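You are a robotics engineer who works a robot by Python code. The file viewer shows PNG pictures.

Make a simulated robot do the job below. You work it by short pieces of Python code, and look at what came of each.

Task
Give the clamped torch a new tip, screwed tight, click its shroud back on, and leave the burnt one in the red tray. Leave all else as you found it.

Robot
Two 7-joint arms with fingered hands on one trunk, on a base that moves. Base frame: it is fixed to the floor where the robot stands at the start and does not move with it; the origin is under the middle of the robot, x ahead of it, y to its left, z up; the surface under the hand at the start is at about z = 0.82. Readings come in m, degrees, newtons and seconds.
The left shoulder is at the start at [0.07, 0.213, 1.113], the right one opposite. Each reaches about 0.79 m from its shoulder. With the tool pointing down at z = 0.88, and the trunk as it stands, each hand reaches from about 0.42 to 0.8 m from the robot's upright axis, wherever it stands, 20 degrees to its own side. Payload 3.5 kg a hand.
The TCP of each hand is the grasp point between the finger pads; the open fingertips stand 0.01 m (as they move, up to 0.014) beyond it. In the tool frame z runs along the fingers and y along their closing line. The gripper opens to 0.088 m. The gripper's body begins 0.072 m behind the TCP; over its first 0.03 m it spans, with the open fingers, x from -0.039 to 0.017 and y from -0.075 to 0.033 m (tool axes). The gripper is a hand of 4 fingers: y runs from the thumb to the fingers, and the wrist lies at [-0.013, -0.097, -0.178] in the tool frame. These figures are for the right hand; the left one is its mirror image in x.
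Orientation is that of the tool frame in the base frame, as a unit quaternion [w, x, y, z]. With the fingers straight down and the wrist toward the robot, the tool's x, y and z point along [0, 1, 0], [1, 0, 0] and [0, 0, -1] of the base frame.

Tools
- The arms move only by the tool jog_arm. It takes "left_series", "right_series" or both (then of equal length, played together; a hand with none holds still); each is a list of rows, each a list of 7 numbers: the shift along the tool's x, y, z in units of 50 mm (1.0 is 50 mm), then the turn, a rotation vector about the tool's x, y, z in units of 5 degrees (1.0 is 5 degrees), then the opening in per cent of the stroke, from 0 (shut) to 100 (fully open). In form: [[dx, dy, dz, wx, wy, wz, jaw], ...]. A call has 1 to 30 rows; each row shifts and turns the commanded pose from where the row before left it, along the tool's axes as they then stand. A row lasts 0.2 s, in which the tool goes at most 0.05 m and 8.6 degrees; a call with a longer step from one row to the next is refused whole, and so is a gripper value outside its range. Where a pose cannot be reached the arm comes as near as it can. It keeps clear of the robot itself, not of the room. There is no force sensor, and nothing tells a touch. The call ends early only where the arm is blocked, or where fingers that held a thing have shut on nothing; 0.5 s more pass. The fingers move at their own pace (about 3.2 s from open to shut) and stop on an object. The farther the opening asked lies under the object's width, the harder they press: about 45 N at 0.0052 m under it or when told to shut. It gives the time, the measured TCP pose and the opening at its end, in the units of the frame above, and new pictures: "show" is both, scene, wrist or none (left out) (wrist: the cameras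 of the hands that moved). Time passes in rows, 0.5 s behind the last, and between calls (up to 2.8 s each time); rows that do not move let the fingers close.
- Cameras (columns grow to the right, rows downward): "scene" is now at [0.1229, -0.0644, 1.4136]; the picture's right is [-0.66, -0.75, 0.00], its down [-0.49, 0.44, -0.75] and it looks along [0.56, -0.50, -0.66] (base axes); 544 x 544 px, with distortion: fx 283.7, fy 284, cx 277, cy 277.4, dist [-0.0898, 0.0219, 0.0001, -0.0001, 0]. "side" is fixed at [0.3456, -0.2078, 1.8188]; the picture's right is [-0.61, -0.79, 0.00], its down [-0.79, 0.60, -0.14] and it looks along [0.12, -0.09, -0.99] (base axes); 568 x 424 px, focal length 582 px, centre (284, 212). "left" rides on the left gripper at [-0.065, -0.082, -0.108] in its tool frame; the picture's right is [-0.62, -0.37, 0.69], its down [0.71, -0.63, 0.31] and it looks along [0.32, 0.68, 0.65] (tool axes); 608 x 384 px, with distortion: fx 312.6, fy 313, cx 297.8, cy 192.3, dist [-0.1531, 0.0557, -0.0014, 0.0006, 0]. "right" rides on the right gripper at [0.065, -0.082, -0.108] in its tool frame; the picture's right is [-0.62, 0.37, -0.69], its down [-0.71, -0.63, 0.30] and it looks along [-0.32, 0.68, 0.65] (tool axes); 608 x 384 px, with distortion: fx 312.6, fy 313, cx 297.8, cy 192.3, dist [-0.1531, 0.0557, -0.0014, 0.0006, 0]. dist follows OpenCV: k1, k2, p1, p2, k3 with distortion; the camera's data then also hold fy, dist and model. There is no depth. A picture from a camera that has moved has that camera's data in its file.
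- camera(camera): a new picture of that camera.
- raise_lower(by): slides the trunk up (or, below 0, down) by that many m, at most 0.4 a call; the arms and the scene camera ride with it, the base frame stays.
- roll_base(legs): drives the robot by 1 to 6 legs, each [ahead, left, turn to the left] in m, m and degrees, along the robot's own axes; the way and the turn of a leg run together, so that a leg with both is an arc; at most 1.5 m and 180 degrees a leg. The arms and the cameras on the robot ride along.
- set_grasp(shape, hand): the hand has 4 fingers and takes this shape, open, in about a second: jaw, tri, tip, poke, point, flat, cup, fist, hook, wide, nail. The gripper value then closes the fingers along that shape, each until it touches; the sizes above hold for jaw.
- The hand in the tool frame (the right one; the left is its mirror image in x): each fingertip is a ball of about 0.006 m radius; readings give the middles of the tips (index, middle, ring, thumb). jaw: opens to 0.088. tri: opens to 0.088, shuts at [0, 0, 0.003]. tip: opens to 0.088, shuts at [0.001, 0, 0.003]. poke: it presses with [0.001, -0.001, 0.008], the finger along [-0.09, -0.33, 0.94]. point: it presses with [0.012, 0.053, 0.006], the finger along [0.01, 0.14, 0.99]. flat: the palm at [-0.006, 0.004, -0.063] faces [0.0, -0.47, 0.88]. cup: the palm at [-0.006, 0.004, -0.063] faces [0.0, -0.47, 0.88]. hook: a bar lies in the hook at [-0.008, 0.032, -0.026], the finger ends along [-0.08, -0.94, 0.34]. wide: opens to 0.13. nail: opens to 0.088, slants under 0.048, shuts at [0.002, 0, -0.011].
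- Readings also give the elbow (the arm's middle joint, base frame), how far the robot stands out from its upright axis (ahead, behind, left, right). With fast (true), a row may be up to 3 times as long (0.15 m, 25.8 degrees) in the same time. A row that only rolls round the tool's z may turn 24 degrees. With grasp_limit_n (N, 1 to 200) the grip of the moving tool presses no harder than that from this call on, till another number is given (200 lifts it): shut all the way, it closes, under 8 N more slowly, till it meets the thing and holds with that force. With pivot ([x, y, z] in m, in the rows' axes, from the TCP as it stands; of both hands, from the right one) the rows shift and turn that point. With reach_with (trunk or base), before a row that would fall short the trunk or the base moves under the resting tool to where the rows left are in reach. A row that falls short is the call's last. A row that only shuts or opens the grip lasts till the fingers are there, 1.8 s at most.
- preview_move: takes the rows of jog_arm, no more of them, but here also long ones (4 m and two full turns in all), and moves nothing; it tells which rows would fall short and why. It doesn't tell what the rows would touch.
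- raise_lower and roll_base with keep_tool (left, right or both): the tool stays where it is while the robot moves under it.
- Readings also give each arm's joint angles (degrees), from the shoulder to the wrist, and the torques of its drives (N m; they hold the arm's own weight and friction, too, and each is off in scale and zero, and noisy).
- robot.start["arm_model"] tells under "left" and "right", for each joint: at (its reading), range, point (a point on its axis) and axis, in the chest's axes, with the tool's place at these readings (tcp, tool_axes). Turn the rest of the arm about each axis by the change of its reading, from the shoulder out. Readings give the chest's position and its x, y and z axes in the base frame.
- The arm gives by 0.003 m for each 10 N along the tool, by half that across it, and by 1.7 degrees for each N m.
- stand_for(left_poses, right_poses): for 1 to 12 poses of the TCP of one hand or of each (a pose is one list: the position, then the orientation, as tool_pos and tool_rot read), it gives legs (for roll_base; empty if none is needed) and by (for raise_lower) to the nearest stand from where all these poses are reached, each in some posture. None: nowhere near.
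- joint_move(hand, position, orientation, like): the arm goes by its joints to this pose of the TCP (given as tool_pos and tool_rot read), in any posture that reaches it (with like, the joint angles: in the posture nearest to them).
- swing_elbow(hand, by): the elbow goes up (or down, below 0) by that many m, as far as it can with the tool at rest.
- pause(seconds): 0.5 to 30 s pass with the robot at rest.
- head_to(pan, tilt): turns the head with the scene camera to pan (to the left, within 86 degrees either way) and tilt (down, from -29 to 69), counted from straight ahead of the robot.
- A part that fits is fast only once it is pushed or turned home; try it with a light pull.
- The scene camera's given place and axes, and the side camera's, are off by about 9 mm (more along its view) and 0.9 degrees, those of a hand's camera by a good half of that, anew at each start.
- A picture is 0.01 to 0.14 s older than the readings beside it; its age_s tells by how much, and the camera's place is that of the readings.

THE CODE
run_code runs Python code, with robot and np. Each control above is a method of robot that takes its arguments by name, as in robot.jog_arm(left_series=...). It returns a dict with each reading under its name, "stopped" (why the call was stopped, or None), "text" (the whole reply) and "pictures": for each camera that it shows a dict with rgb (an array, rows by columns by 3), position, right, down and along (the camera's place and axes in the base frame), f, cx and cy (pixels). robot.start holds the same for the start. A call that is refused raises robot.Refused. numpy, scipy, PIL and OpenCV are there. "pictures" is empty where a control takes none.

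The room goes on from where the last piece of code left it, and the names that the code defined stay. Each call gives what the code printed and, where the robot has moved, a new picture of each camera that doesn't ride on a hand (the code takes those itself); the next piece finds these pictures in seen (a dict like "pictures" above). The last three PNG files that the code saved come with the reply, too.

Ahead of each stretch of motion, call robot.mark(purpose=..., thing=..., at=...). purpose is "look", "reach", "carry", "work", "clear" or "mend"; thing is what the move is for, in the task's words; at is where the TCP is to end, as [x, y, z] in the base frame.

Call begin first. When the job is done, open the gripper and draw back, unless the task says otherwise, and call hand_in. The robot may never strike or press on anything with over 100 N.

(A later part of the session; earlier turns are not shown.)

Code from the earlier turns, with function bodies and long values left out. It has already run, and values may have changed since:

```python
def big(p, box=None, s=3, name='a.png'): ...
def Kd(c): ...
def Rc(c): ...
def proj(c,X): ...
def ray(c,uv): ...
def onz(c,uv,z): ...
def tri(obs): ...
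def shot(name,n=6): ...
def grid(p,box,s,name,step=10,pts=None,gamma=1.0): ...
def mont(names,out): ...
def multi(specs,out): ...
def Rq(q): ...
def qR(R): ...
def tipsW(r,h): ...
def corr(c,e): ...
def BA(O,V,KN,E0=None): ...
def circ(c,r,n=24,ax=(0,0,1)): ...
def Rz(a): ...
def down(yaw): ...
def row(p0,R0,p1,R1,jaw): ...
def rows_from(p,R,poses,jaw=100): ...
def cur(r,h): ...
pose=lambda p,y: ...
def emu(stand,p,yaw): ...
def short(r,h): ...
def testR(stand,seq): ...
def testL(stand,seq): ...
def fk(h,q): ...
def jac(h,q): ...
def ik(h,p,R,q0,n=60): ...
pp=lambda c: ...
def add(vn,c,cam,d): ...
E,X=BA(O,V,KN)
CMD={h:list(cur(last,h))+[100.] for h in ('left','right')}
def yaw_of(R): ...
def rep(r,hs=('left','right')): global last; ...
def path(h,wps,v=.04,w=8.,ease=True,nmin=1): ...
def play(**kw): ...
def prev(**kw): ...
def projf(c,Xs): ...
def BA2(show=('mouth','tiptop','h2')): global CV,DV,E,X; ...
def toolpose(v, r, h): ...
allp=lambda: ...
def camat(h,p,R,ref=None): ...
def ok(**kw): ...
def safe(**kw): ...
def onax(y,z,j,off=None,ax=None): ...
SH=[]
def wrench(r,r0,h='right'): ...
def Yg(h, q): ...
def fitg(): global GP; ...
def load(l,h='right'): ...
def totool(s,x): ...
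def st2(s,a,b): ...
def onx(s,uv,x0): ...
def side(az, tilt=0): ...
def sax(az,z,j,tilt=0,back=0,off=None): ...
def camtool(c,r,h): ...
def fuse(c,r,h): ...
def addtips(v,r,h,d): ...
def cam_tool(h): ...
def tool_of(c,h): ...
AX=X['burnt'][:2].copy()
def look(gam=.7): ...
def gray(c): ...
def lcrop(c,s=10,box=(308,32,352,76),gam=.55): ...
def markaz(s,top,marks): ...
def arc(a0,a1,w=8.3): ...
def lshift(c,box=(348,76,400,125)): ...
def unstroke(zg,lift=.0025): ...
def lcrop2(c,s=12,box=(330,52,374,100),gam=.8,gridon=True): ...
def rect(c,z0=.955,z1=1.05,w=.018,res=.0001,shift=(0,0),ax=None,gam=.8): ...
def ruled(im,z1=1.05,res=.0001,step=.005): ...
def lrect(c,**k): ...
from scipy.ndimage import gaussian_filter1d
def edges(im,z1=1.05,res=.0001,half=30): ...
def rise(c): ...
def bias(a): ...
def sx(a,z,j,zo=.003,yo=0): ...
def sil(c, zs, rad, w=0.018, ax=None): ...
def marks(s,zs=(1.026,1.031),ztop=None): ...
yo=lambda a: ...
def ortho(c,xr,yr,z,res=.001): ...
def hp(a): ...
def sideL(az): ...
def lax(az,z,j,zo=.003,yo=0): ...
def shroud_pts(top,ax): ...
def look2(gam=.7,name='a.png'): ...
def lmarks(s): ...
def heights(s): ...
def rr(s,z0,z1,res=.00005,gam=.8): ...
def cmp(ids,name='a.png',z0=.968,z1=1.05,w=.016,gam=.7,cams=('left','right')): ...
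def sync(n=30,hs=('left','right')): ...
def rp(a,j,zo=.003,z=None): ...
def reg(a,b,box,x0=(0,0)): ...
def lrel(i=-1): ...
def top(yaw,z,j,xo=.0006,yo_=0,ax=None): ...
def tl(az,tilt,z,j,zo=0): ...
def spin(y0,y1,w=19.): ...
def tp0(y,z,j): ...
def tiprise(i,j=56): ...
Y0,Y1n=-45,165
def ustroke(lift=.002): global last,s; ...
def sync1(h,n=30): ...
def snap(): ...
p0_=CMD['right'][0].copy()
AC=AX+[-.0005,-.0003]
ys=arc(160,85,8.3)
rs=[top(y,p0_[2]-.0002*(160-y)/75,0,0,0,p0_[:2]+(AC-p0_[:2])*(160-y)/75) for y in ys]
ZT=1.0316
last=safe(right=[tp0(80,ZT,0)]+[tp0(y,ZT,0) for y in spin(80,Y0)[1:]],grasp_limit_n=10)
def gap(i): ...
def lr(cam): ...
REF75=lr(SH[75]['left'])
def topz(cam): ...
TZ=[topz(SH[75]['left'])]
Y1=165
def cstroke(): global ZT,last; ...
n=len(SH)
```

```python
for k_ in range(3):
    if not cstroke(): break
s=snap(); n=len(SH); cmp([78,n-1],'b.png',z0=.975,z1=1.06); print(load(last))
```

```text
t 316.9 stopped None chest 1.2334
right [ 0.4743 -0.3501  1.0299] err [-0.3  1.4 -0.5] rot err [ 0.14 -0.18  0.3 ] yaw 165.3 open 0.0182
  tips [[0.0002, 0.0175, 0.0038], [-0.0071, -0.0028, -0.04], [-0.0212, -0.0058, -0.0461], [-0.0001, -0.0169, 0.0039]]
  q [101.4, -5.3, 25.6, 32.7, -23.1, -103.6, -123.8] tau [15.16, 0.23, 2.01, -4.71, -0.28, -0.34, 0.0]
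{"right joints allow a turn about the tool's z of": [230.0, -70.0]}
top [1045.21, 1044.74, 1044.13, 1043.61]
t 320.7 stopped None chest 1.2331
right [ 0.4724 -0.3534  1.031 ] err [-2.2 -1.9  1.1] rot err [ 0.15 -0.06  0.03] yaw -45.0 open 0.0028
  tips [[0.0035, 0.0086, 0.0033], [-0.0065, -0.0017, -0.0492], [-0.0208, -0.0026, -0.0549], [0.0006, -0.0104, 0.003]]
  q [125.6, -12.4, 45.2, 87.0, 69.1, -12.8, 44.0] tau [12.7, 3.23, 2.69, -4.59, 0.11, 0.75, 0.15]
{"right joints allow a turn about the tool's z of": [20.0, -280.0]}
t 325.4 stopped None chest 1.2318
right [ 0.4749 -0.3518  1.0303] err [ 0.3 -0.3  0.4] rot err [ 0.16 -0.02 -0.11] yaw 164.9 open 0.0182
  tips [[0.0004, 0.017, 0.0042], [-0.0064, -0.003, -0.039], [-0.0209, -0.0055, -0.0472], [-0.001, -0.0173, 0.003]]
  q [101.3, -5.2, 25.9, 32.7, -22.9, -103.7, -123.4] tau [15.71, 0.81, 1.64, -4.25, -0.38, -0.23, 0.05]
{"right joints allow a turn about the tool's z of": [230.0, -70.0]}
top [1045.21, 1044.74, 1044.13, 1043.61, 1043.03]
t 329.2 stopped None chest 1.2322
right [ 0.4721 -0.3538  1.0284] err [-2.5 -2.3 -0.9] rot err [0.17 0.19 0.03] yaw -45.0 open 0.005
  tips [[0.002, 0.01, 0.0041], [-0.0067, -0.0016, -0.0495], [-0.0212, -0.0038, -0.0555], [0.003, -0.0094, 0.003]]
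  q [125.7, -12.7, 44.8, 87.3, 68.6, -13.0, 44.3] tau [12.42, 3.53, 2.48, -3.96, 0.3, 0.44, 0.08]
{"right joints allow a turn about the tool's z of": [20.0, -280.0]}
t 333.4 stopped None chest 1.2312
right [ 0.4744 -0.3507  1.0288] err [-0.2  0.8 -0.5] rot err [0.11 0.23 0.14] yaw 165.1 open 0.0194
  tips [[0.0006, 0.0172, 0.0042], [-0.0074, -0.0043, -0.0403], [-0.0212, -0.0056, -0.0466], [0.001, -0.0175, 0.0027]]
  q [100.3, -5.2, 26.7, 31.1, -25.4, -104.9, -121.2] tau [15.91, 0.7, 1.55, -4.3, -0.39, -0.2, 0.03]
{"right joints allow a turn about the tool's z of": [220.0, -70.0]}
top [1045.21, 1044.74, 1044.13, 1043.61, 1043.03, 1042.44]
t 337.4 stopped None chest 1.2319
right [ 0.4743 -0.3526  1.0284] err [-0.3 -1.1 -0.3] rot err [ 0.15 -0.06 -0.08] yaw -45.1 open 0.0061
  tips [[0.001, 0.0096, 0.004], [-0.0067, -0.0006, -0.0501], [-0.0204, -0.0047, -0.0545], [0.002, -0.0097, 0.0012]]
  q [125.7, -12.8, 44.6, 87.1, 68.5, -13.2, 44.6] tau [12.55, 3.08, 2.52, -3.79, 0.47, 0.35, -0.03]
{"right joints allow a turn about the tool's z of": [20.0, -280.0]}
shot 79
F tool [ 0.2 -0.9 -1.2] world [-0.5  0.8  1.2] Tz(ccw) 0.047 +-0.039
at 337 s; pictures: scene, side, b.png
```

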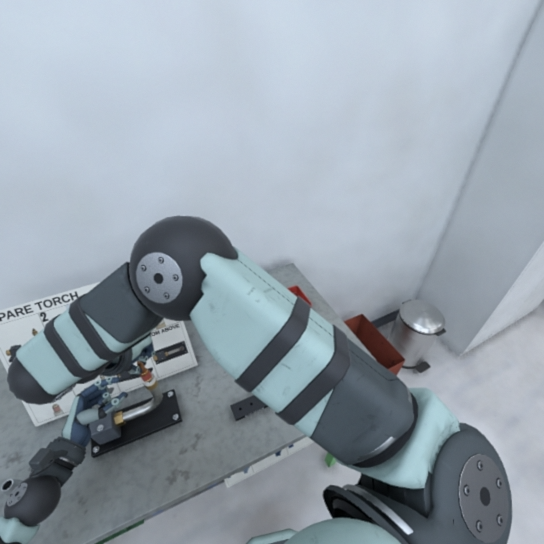

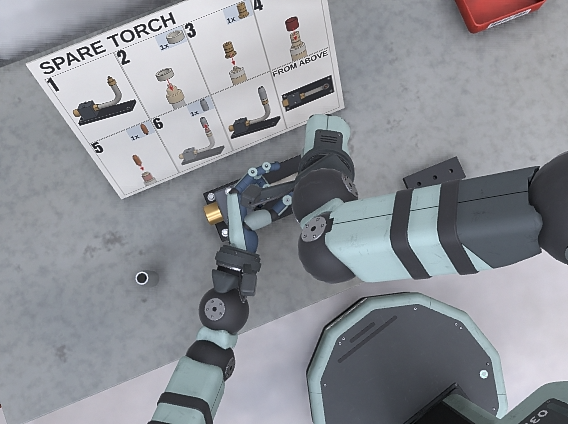

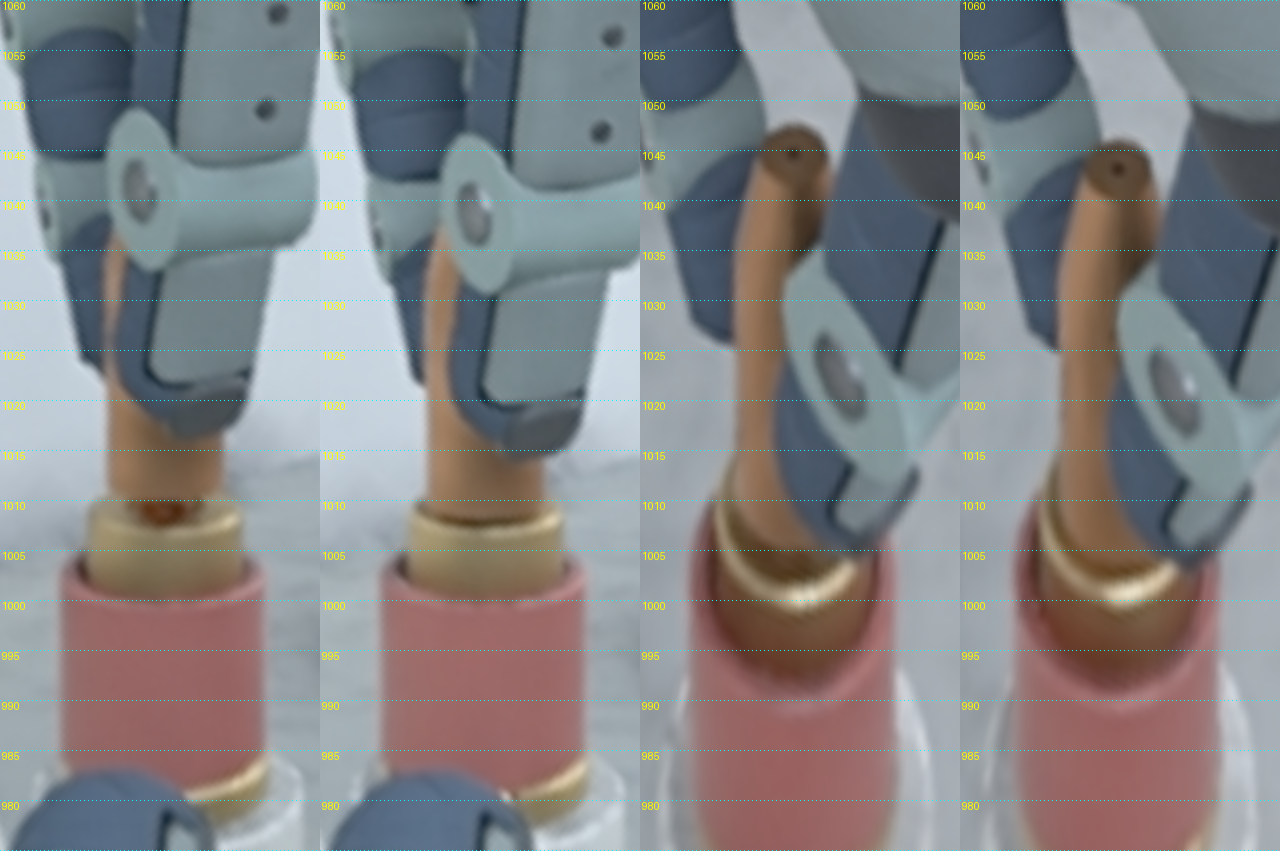

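```python
robot.mark(purpose='work',thing='new tip',at=[float(AX[0]),float(AX[1]),ZT-.0005])
z0_=CMD['right'][0][2]
last=safe(right=[tp0(Y0,z0_,24)]+[tp0(y,z0_,24) for y in spin(Y0,Y1,23)])
TZ.append(topz(fuse(shot('left',8),last,'left'))); print('top',TZ)
ZT-=.0005
last=safe(right=[tp0(Y1,z0_,0),tp0(Y1-4,ZT,0)]+[tp0(y,ZT,0) for y in spin(Y1-4,-35)[1:]])
s=snap(); n=len(SH); cmp([79,n-1],'b.png',z0=.975,z1=1.06); print(load(last))
```

```text
t 341.6 stopped None chest 1.2316
right [ 0.4745 -0.3514  1.029 ] err [-0.1  0.1  0.3] rot err [0.18 0.14 0.05] yaw 165.0 open 0.0208
  tips [[0.0001, 0.0162, 0.0032], [-0.0064, -0.0045, -0.0391], [-0.0207, -0.0061, -0.0477], [-0.0001, -0.0164, 0.0031]]
  q [100.2, -5.1, 26.8, 31.2, -26.1, -104.8, -120.5] tau [15.88, 0.97, 1.54, -4.7, -0.35, -0.25, 0.0]
{"right joints allow a turn about the tool's z of": [220.0, -70.0]}
top [1045.21, 1044.74, 1044.13, 1043.61, 1043.03, 1042.44, 1041.84]
t 345.7 stopped None chest 1.2321
right [ 0.4738 -0.3519  1.0286] err [-0.8 -0.4  0.4] rot err [ 0.11 -0.2  -0.38] yaw -35.4 open 0.0083
  tips [[0.0011, 0.0098, 0.0034], [-0.0059, -0.002, -0.0495], [-0.0205, -0.0036, -0.055], [-0.0023, -0.0083, 0.0021]]
  q [128.4, -10.2, 43.7, 93.5, 62.1, -7.9, 40.2] tau [11.59, 3.37, 1.84, -2.81, 1.18, -0.45, -0.04]
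{"right joints allow a turn about the tool's z of": [20.0, -270.0]}
shot 80
F tool [-4.2 -2.4 -1.5] world [-4.4 -2.1  1.4] Tz(ccw) -0.125 +-0.039
at 346 s; pictures: scene, side, b.png
```

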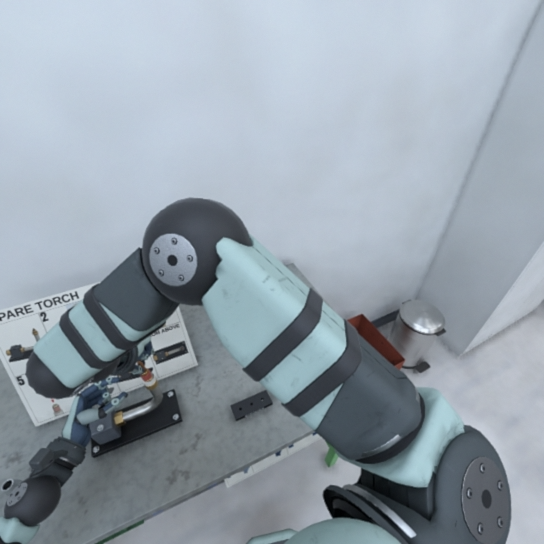

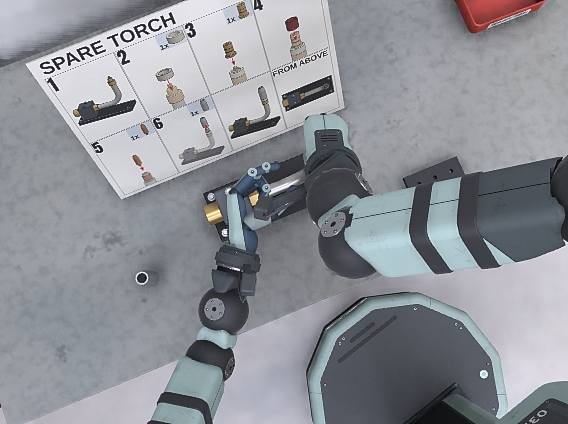

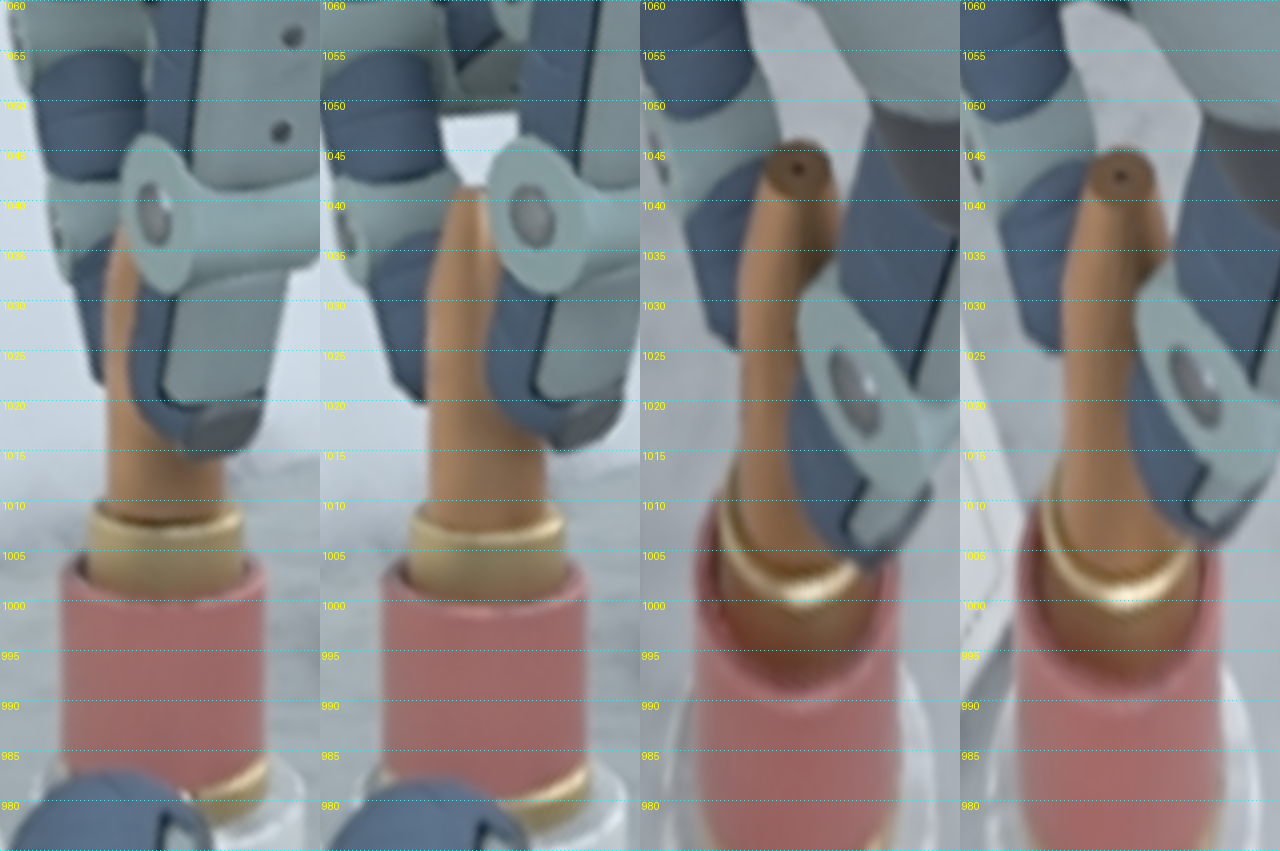

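```python
ZR=1.0238
tg=sx(122,ZR,22,.003,0)
robot.mark(purpose='reach',thing='new tip',at=[float(v) for v in tg[0]])
rs=[(CMD['right'][0],CMD['right'][1],24)]
keep=list(CMD['right']); CMD['right']=list(rs[-1]); rs+=path('right',[tl(60,84,1.038,36,.001),tl(72,70,1.044,55,.004)])
CMD['right']=list(rs[-1]); CMD['right'][2]=22
r2=path('right',[tl(95,42,1.044,22,.012),tl(115,14,1.032,22,.012),sx(121,ZR+.001,22,.005,0),tg]); CMD['right']=keep
print(len(rs),len(r2),ok(right=rs+r2+[sx(a,ZR,0,.003,0) for a in np.linspace(122,45,8)]))
last=safe(right=rs)
r=robot.set_grasp(shape='tri',hand='right')
last=safe(right=r2)
s=look2(name='b.png'); n=len(SH); cmp([80,n-1],'a.png',z0=.975,z1=1.06); print(topz(fuse(shot('left',12),last,'left')))
```

```text
6 12 (True, 'every row is in reach')
t 348.8 stopped None chest 1.2309
right [ 0.4738 -0.3518  1.0475] err [-0.4  1.  -0.3] rot err [-0.15  0.29 -0.38] yaw -18.4 open 0.0462
  tips [[0.0001, 0.0298, 0.003], [-0.0073, -0.0036, -0.04], [-0.021, -0.0056, -0.0471], [-0.0003, -0.0304, 0.0014]]
  q [131.7, 12.3, 44.0, 112.9, 42.2, 16.1, 29.4] tau [11.03, 0.39, 3.75, -3.28, -0.09, 0.42, -0.03]
{"right joints allow a turn about the tool's z of": [100.0, -250.0]}
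t 353.0 stopped None chest 1.2322
right [ 0.4765 -0.3543  1.0233] err [ 0.8 -1.1 -0.5] rot err [-0.15 -0.1  -0.27] yaw 31.7 open 0.0198
  tips [[0.0066, 0.0159, 0.0042], [-0.007, 0.0153, 0.0027], [-0.0215, -0.0066, -0.046], [0.0004, -0.0157, 0.0026]]
  q [72.0, 34.0, 66.0, 60.6, -40.5, -54.2, 4.0] tau [12.9, 1.3, 5.33, -0.69, -1.15, -0.06, 0.01]
{"right joints allow a turn about the tool's z of": [110.0, -40.0]}
left top in tool [-38.7  -0.3  56. ] F tool [0.8 0.5 0.6] world [ 0.5 -0.6 -0.8] Tz(ccw) -0.104 +-0.178
right top in tool [17.   0.6  3.8] F tool [-0.6 -0.1 -0.7] world [ 0.3 -0.6 -0.6] Tz(ccw) 0.176 +-0.214
shot 81
1041.52
at 353 s; pictures: scene, side, b.png, a.png
```

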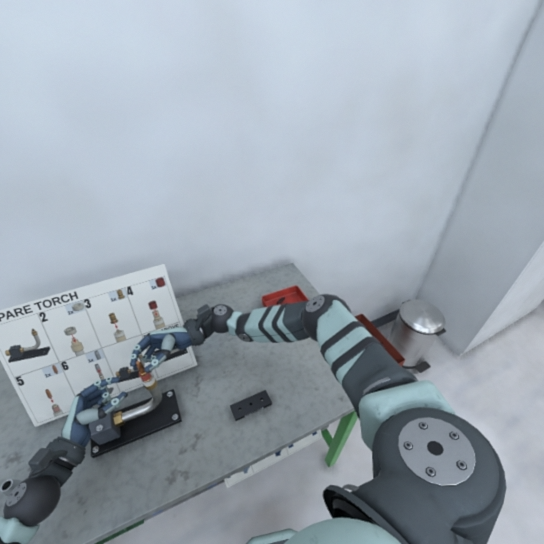

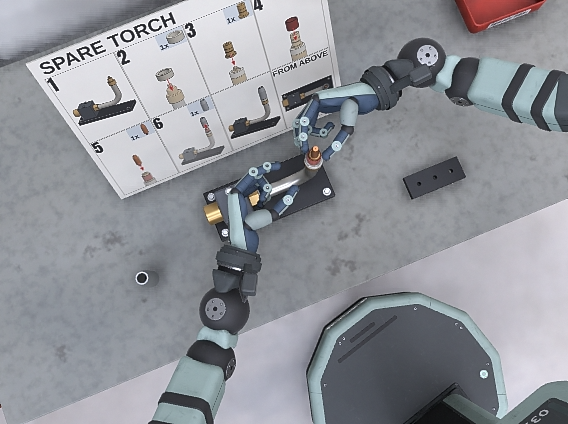

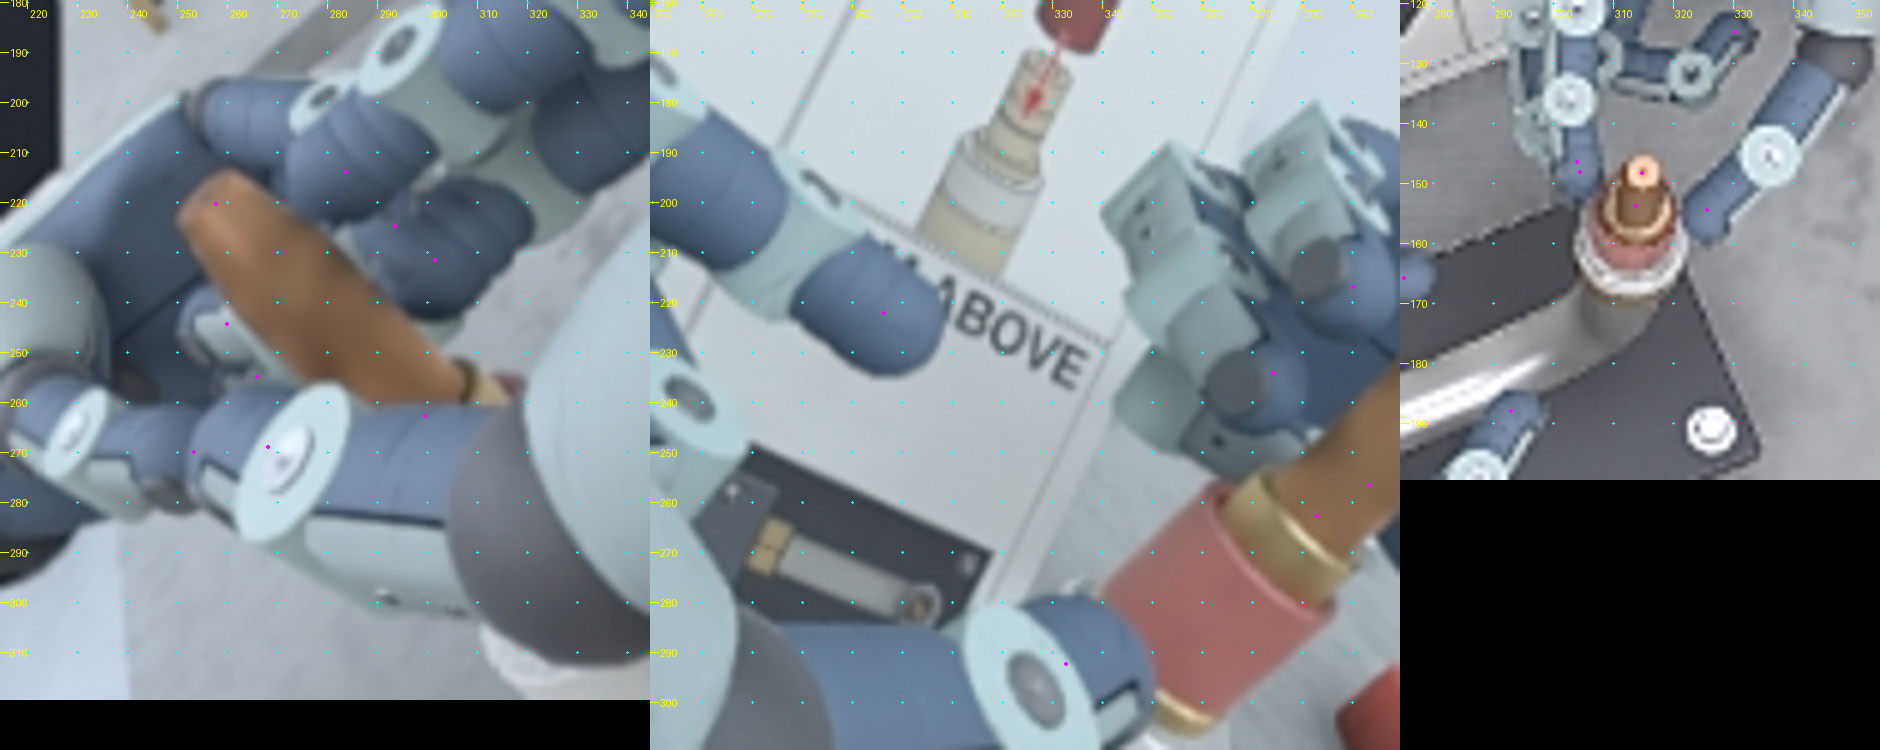

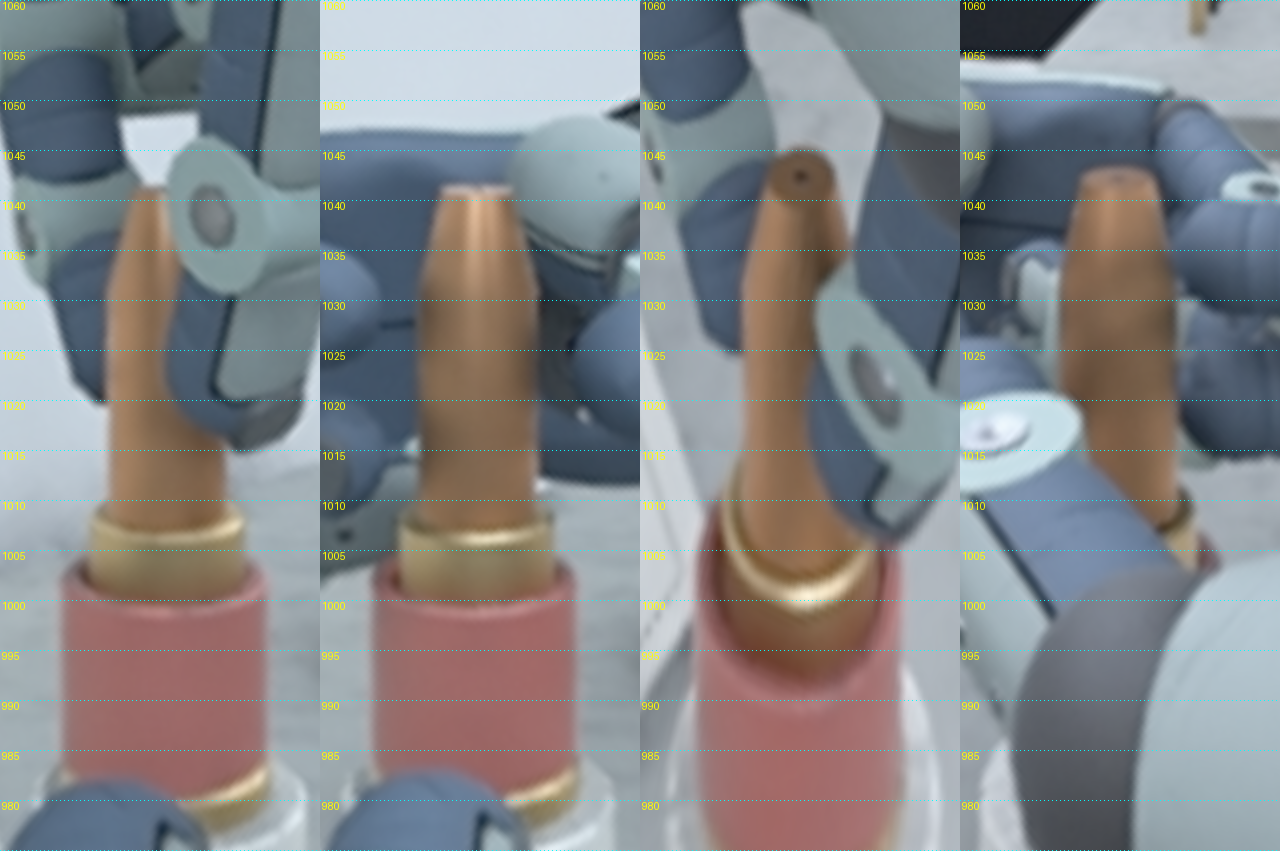

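```python
tg=sx(88,ZR,0,.0028,0)
robot.mark(purpose='work',thing='new tip',at=[float(v) for v in tg[0]])
last=safe(right=[sx(122,ZR,18,.0026,0),sx(122,ZR,0,.0026,0)]+[sx(a,ZR,0,.0028,0) for a in arc(122,88,6)],grasp_limit_n=38)
def lk():
    global s
    s=look2(name='/tmp/t/b.bmp'); c=corr(s['right'],E['right']); cs=dict(CV['side'],rgb=s['side']['rgb'])
    multi([(c,(235,190,335,290),6,dict(gamma=.7)),(s['left'],(345,200,445,300),6,dict(gamma=.8)),(cs,(285,125,345,185),10,dict(gamma=.8))],'a.png')
    print('top',topz(fuse(shot('left',12),last,'left')))
lk()
```

```text
t 356.1 stopped None chest 1.2316
right [ 0.4739 -0.3547  1.0236] err [-0.6 -0.7 -0.2] rot err [-0.05  0.17 -0.12] yaw -2.1 open 0.0042
  tips [[0.0066, 0.0106, 0.0049], [-0.0069, 0.0096, 0.0037], [-0.0219, -0.004, -0.0557], [0.0, -0.0074, 0.0008]]
  q [76.4, 47.3, 56.4, 98.1, -41.6, -3.0, -14.8] tau [10.84, 2.71, 5.72, -0.55, -1.5, 0.69, -0.04]
{"right joints allow a turn about the tool's z of": [170.0, -60.0]}
left top in tool [-38.5   0.   56.3] F tool [0.7 0.1 0.9] world [ 0.1 -0.9 -0.7] Tz(ccw) 0.050 +-0.178
right top in tool [17.6  1.1  3.7] F tool [-1.   2.4 -1.8] world [ 2.3 -1.9 -1. ] Tz(ccw) -0.217 +-0.186
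shot 82
top 1041.31
at 356 s; pictures: scene, side, a.png
```

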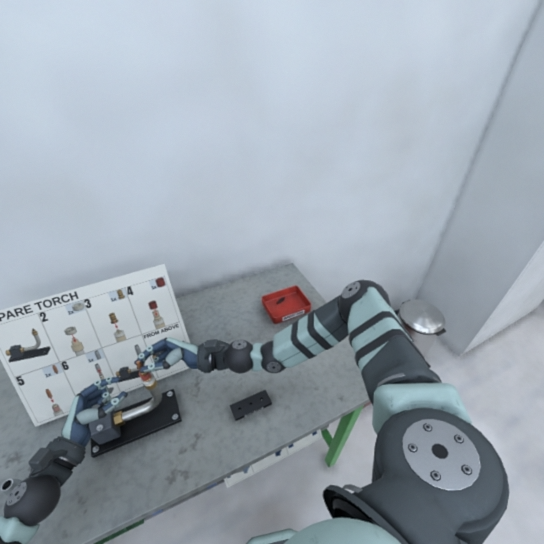

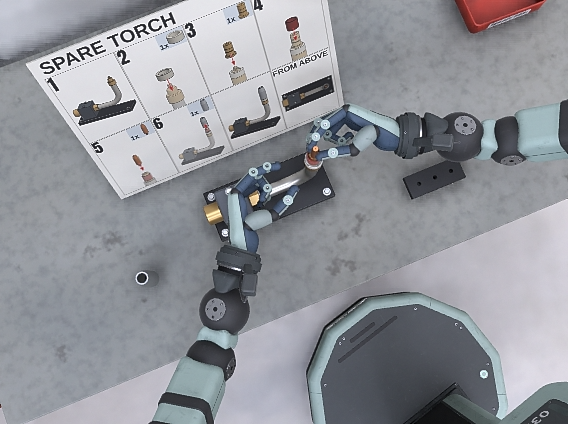

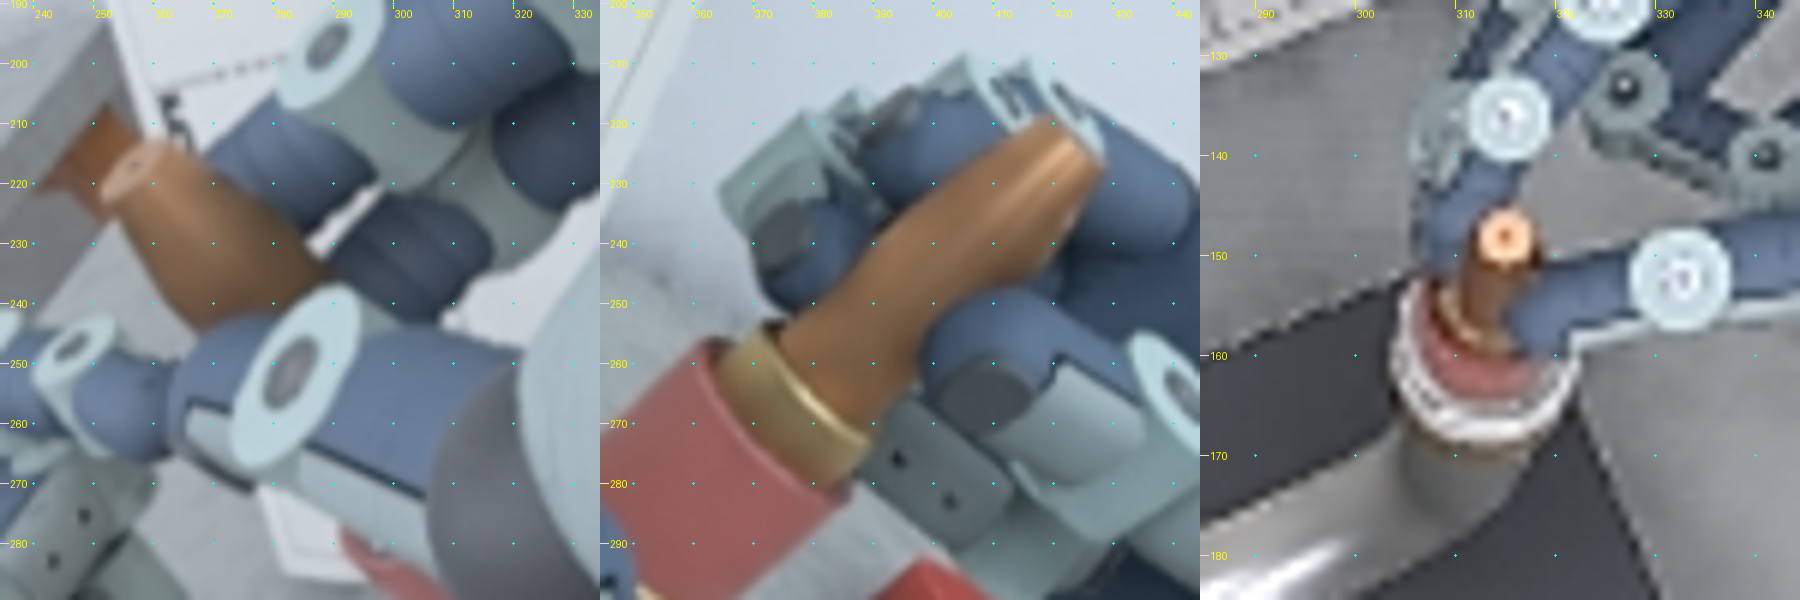

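```python
tg=sx(55,ZR,0,.0028,0)
robot.mark(purpose='work',thing='new tip',at=[float(v) for v in tg[0]])
last=safe(right=[sx(a,ZR,0,.0028,.0003) for a in arc(88,55,5.5)],grasp_limit_n=200)
lk()
```

```text
STOPPED t: 358.6
left_tool_pos: [0.4752, -0.2943, 1.0027]
left_tool_rot: [-0.501, -0.498, -0.5, 0.501]
left_opening: 0.028
left_shape: tip
left_fingertips: [[-0.001, 0.0204, 0.0026], [0.007, -0.0032, -0.039], [0.0207, -0.0056, -0.0475], [-0.0001, -0.0203, 0.0032]]
left_joint angles: [70.5, 38.8, 61.5, 92.9, -40.3, -1.0, -16.8]
left_joint torques: [13.68, 0.41, 5.48, 1.32, -1.41, -0.04, -0.05]
left_elbow: [0.2404, 0.0797, 1.1348]
right_tool_pos: [0.4743, -0.3635, 1.0225]
right_tool_rot: [-0.322, 0.63, 0.317, 0.631]
right_opening: 0.0
right_shape: tri
right_fingertips: [[0.007, -0.0039, -0.0022], [-0.0087, -0.0044, -0.0038], [-0.0207, -0.0029, -0.0569], [-0.0008, 0.0156, -0.0051]]
right_joint angles: [61.1, 39.8, 63.6, 111.6, -70.2, 36.7, -47.3]
right_joint torques: [10.22, -0.64, 5.12, 3.05, -0.54, -0.92, -0.15]
right_elbow: [0.2163, -0.6813, 1.1021]
right joints allow a turn about the tool's z of: [230.0, -200.0]
trunk travel left (down, up): [-0.795, 0.045]
robot x, y, heading: [-0.0638, -0.2939, 0.1]
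stands out: [0.577, 0.265, 0.455, 0.454]
chest position: [-0.0552, -0.2969, 1.2328]
chest axes: [[1.0, -0.002, -0.0036], [0.002, 1.0, 0.0], [0.0036, 0.0, 1.0]]
head pan, tilt: [-41.5, 41.2]
stopped in row 7 (right hand): the held thing left the tool; the commanded pose is now the measured one
t 358.6 stopped stopped in row 7 (right hand): the held thing left the tool; the commanded pose is now the measured one chest 1.2328
right [ 0.4743 -0.3635  1.0225] err [  1.4 -10.1  -1.3] rot err [ 0.4   0.12 -1.25] yaw -36.3 open 0.0
  tips [[0.007, -0.0039, -0.0022], [-0.0087, -0.0044, -0.0038], [-0.0207, -0.0029, -0.0569], [-0.0008, 0.0156, -0.0051]]
  q [61.1, 39.8, 63.6, 111.6, -70.2, 36.7, -47.3] tau [10.22, -0.64, 5.12, 3.05, -0.54, -0.92, -0.15]
{"right joints allow a turn about the tool's z of": [230.0, -200.0], 'stopped in row 7 (right hand)': 'the held thing left the tool; the commanded pose is now the measured one'}
left top in tool [-38.5  -2.   57.1] F tool [0.8 0.2 1.4] world [ 0.2 -1.4 -0.8] Tz(ccw) 0.151 +-0.178
right top in tool [18.5 -7.6 10.3] F tool [ 0.6 -2.2  3.6] world [0.4 4.2 0.6] Tz(ccw) -0.238 +-0.225
shot 83
top 1041.02
at 359 s; pictures: scene, side, a.png
```

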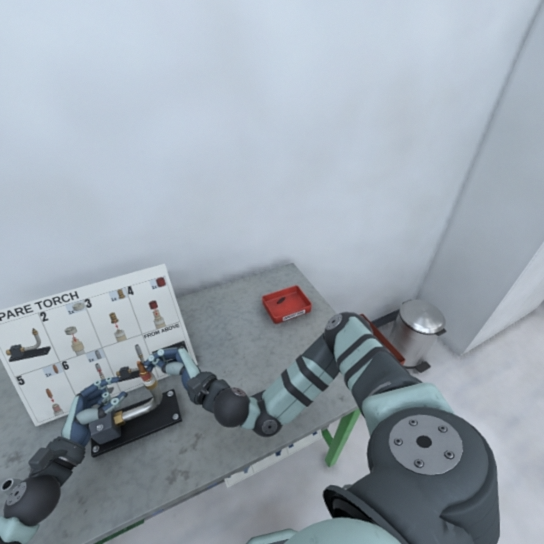

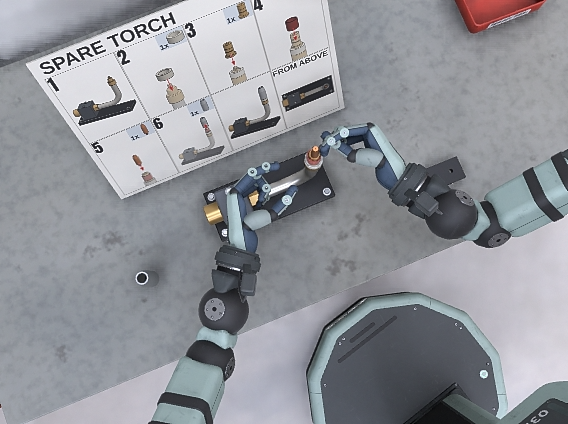

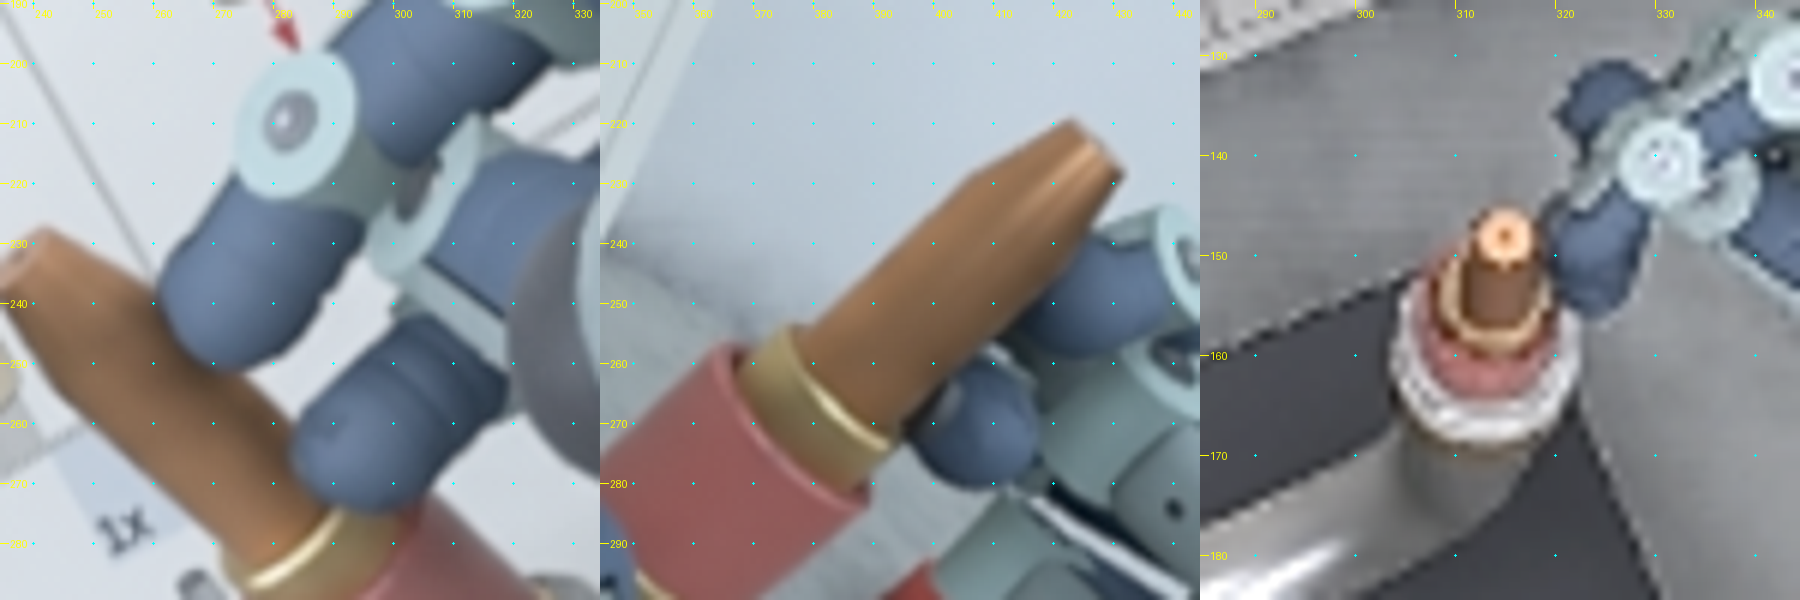

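```python
sync1('right',80); sync1('left',40)
tg=sx(102,ZR,22,.002,0)
robot.mark(purpose='mend',thing='new tip',at=[float(v) for v in tg[0]])
rs=[sx(55,1.0228,8,.013,-.006),sx(57,1.0238,16,.015,-.003),sx(62,ZR+.001,22,.015,-.001),sx(69,ZR+.001,22,.014,0)]
rs+=[sx(a,z_,22,zo_,0) for a,z_,zo_ in zip([77,85,93,99,102],[ZR+.001,ZR+.0005,ZR,ZR,ZR],[.012,.009,.005,.0028,.002])]
last=safe(right=rs,grasp_limit_n=40)
lk()
```

```text
right 79 cmd-meas mm [-0.48  2.4   1.67] deg [-0.14 -0.22  0.4 ] vs believed [ 0.94 -7.68  0.37]
left 40 cmd-meas mm [-0.66 -2.12  0.21] deg [-0.   -0.04 -0.09] vs believed [-0.08 -0.28  0.07]
t 361.8 stopped None chest 1.2328
right [ 0.4749 -0.3518  1.0232] err [-0.   1.1 -0.6] rot err [0.04 0.18 0.11] yaw 12.1 open 0.0201
  tips [[0.0066, 0.0162, 0.0031], [-0.0076, 0.0158, 0.0029], [-0.0206, -0.0057, -0.0459], [0.0002, -0.0161, 0.0031]]
  q [78.3, 43.3, 55.7, 85.6, -40.5, -22.4, -5.9] tau [11.54, 0.51, 5.42, 0.24, -1.49, 0.01, -0.09]
{"right joints allow a turn about the tool's z of": [140.0, -60.0]}
left top in tool [-38.9   0.1  55.8] F tool [ 0.7 -0.2  0.5] world [-0.2 -0.5 -0.7] Tz(ccw) 0.054 +-0.178
right top in tool [17.1  0.2  0.9] F tool [-0.2 -1.5  0.9] world [-1.7  0.5 -0.2] Tz(ccw) -0.405 +-0.193
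shot 84
top 1041.57
at 362 s; pictures: scene, side, a.png
```

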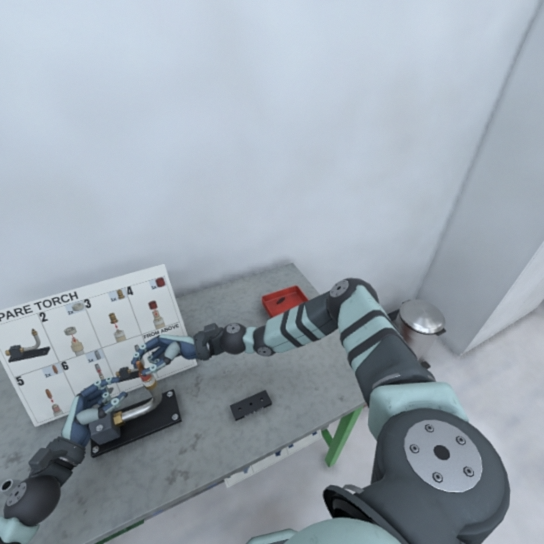

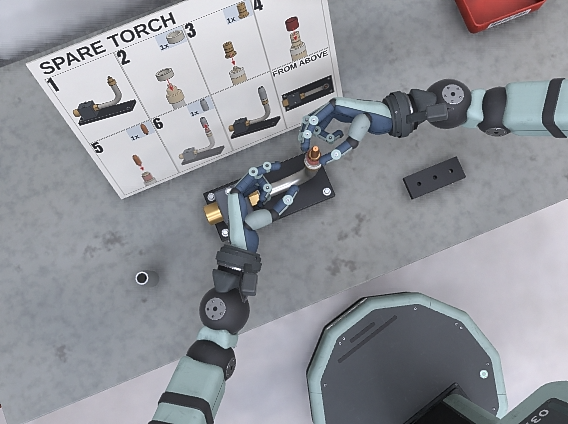

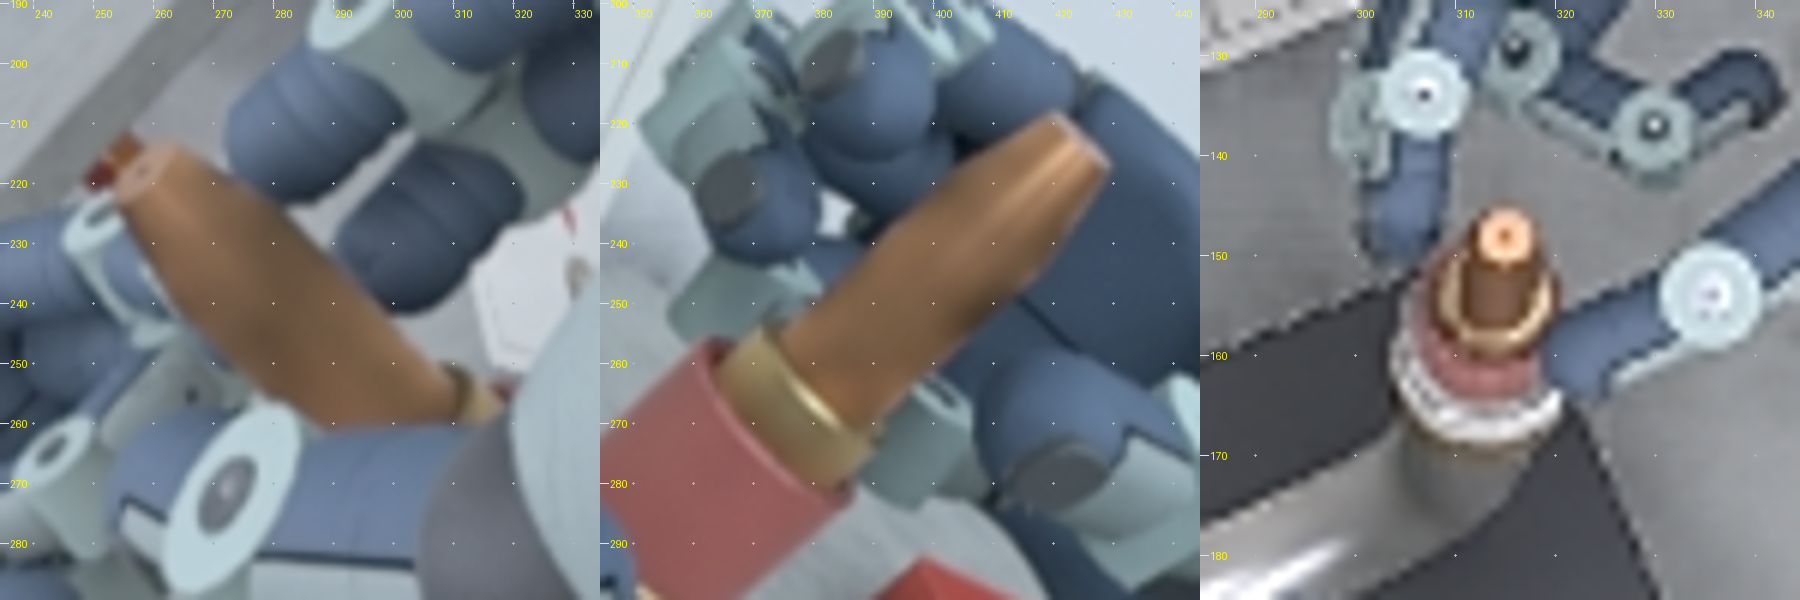

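```python
tg=sx(80,ZR,0,.002,0)
robot.mark(purpose='work',thing='new tip',at=[float(v) for v in tg[0]])
last=safe(right=[sx(102,ZR,18,.0031,0),sx(102,ZR,0,.0031,0)]+[sx(a,ZR,0,np.interp(a,[80,102],[.0022,.0031]),.0003) for a in arc(102,80,5.5)],grasp_limit_n=43)
lk()
```

```text
t 364.4 stopped None chest 1.2314
right [ 0.4737 -0.347   1.0243] err [-0.3  6.5  0.5] rot err [-0.07  0.47  0.14] yaw -9.9 open 0.0041
  tips [[0.0067, 0.0075, 0.0031], [-0.0073, 0.0084, 0.0022], [-0.0202, -0.0035, -0.0552], [-0.0001, -0.0055, 0.0017]]
  q [74.9, 47.0, 56.9, 104.1, -44.5, 8.9, -19.9] tau [10.89, 5.76, 4.96, -0.22, -2.05, 0.49, 0.02]
{"right joints allow a turn about the tool's z of": [270.0, -70.0]}
left top in tool [-38.9  -0.8  57.9] F tool [ 0.6 -0.4 -0.3] world [-0.4  0.3 -0.6] Tz(ccw) 0.034 +-0.178
right top in tool [16.7  1.1 -4.2] F tool [ 0.5 -0.4 -9.7] world [-2.  -9.5  0.5] Tz(ccw) 0.052 +-0.186
shot 85
top 1041.44
at 364 s; pictures: scene, side, a.png
```

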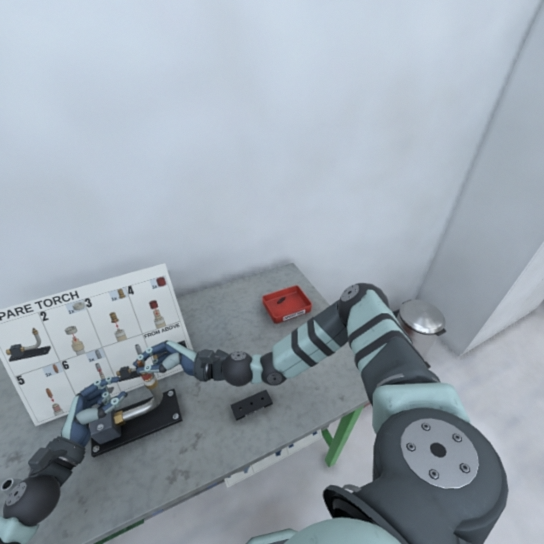

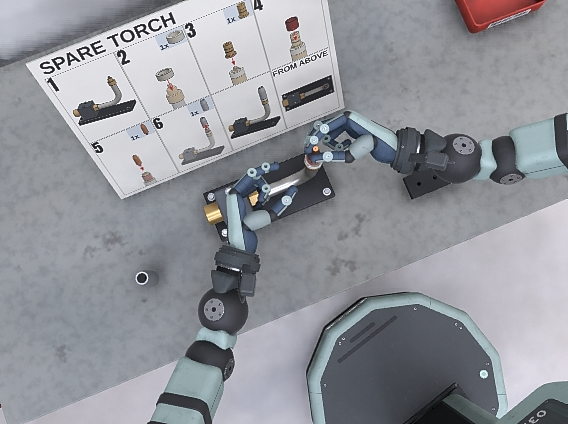

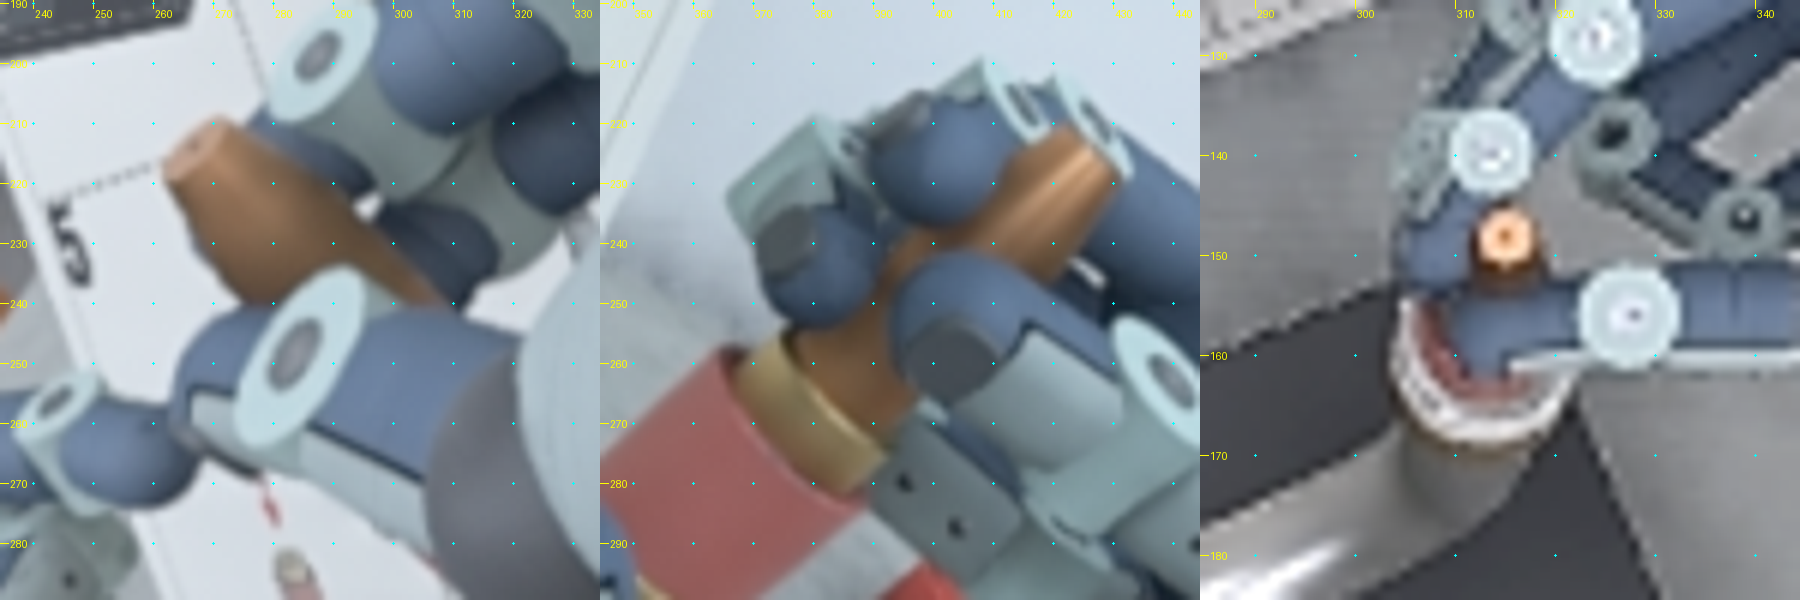

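```python
tg=sx(84,ZR,22,.0027,0)
robot.mark(purpose='mend',thing='new tip',at=[float(v) for v in tg[0]])
last=safe(right=[(CMD['right'][0],CMD['right'][1],22),sx(83,ZR,22,.0027,0),tg])
lk()
```

```text
t 366.2 stopped None chest 1.2296
right [ 0.4741 -0.3542  1.0243] err [-0.2 -0.2  0.5] rot err [-0.05  0.06 -0.02] yaw -6.0 open 0.019
  tips [[0.0071, 0.0156, 0.0039], [-0.0077, 0.0159, 0.0025], [-0.0212, -0.006, -0.0473], [0.0004, -0.0153, 0.0021]]
  q [76.1, 47.4, 56.2, 100.9, -43.2, 2.6, -17.0] tau [11.01, 1.52, 5.36, 0.9, -1.31, -0.29, 0.0]
{"right joints allow a turn about the tool's z of": [210.0, -70.0]}
left top in tool [-39.4  -1.   56.2] F tool [ 0.6 -0.3  0.1] world [-0.3 -0.1 -0.6] Tz(ccw) 0.049 +-0.178
right top in tool [16.8 -0.3  3.2] F tool [-0.6  0.8 -1.2] world [ 0.6 -1.2 -0.6] Tz(ccw) 0.398 +-0.185
shot 86
top 1041.55
at 366 s; pictures: scene, side, a.png
```

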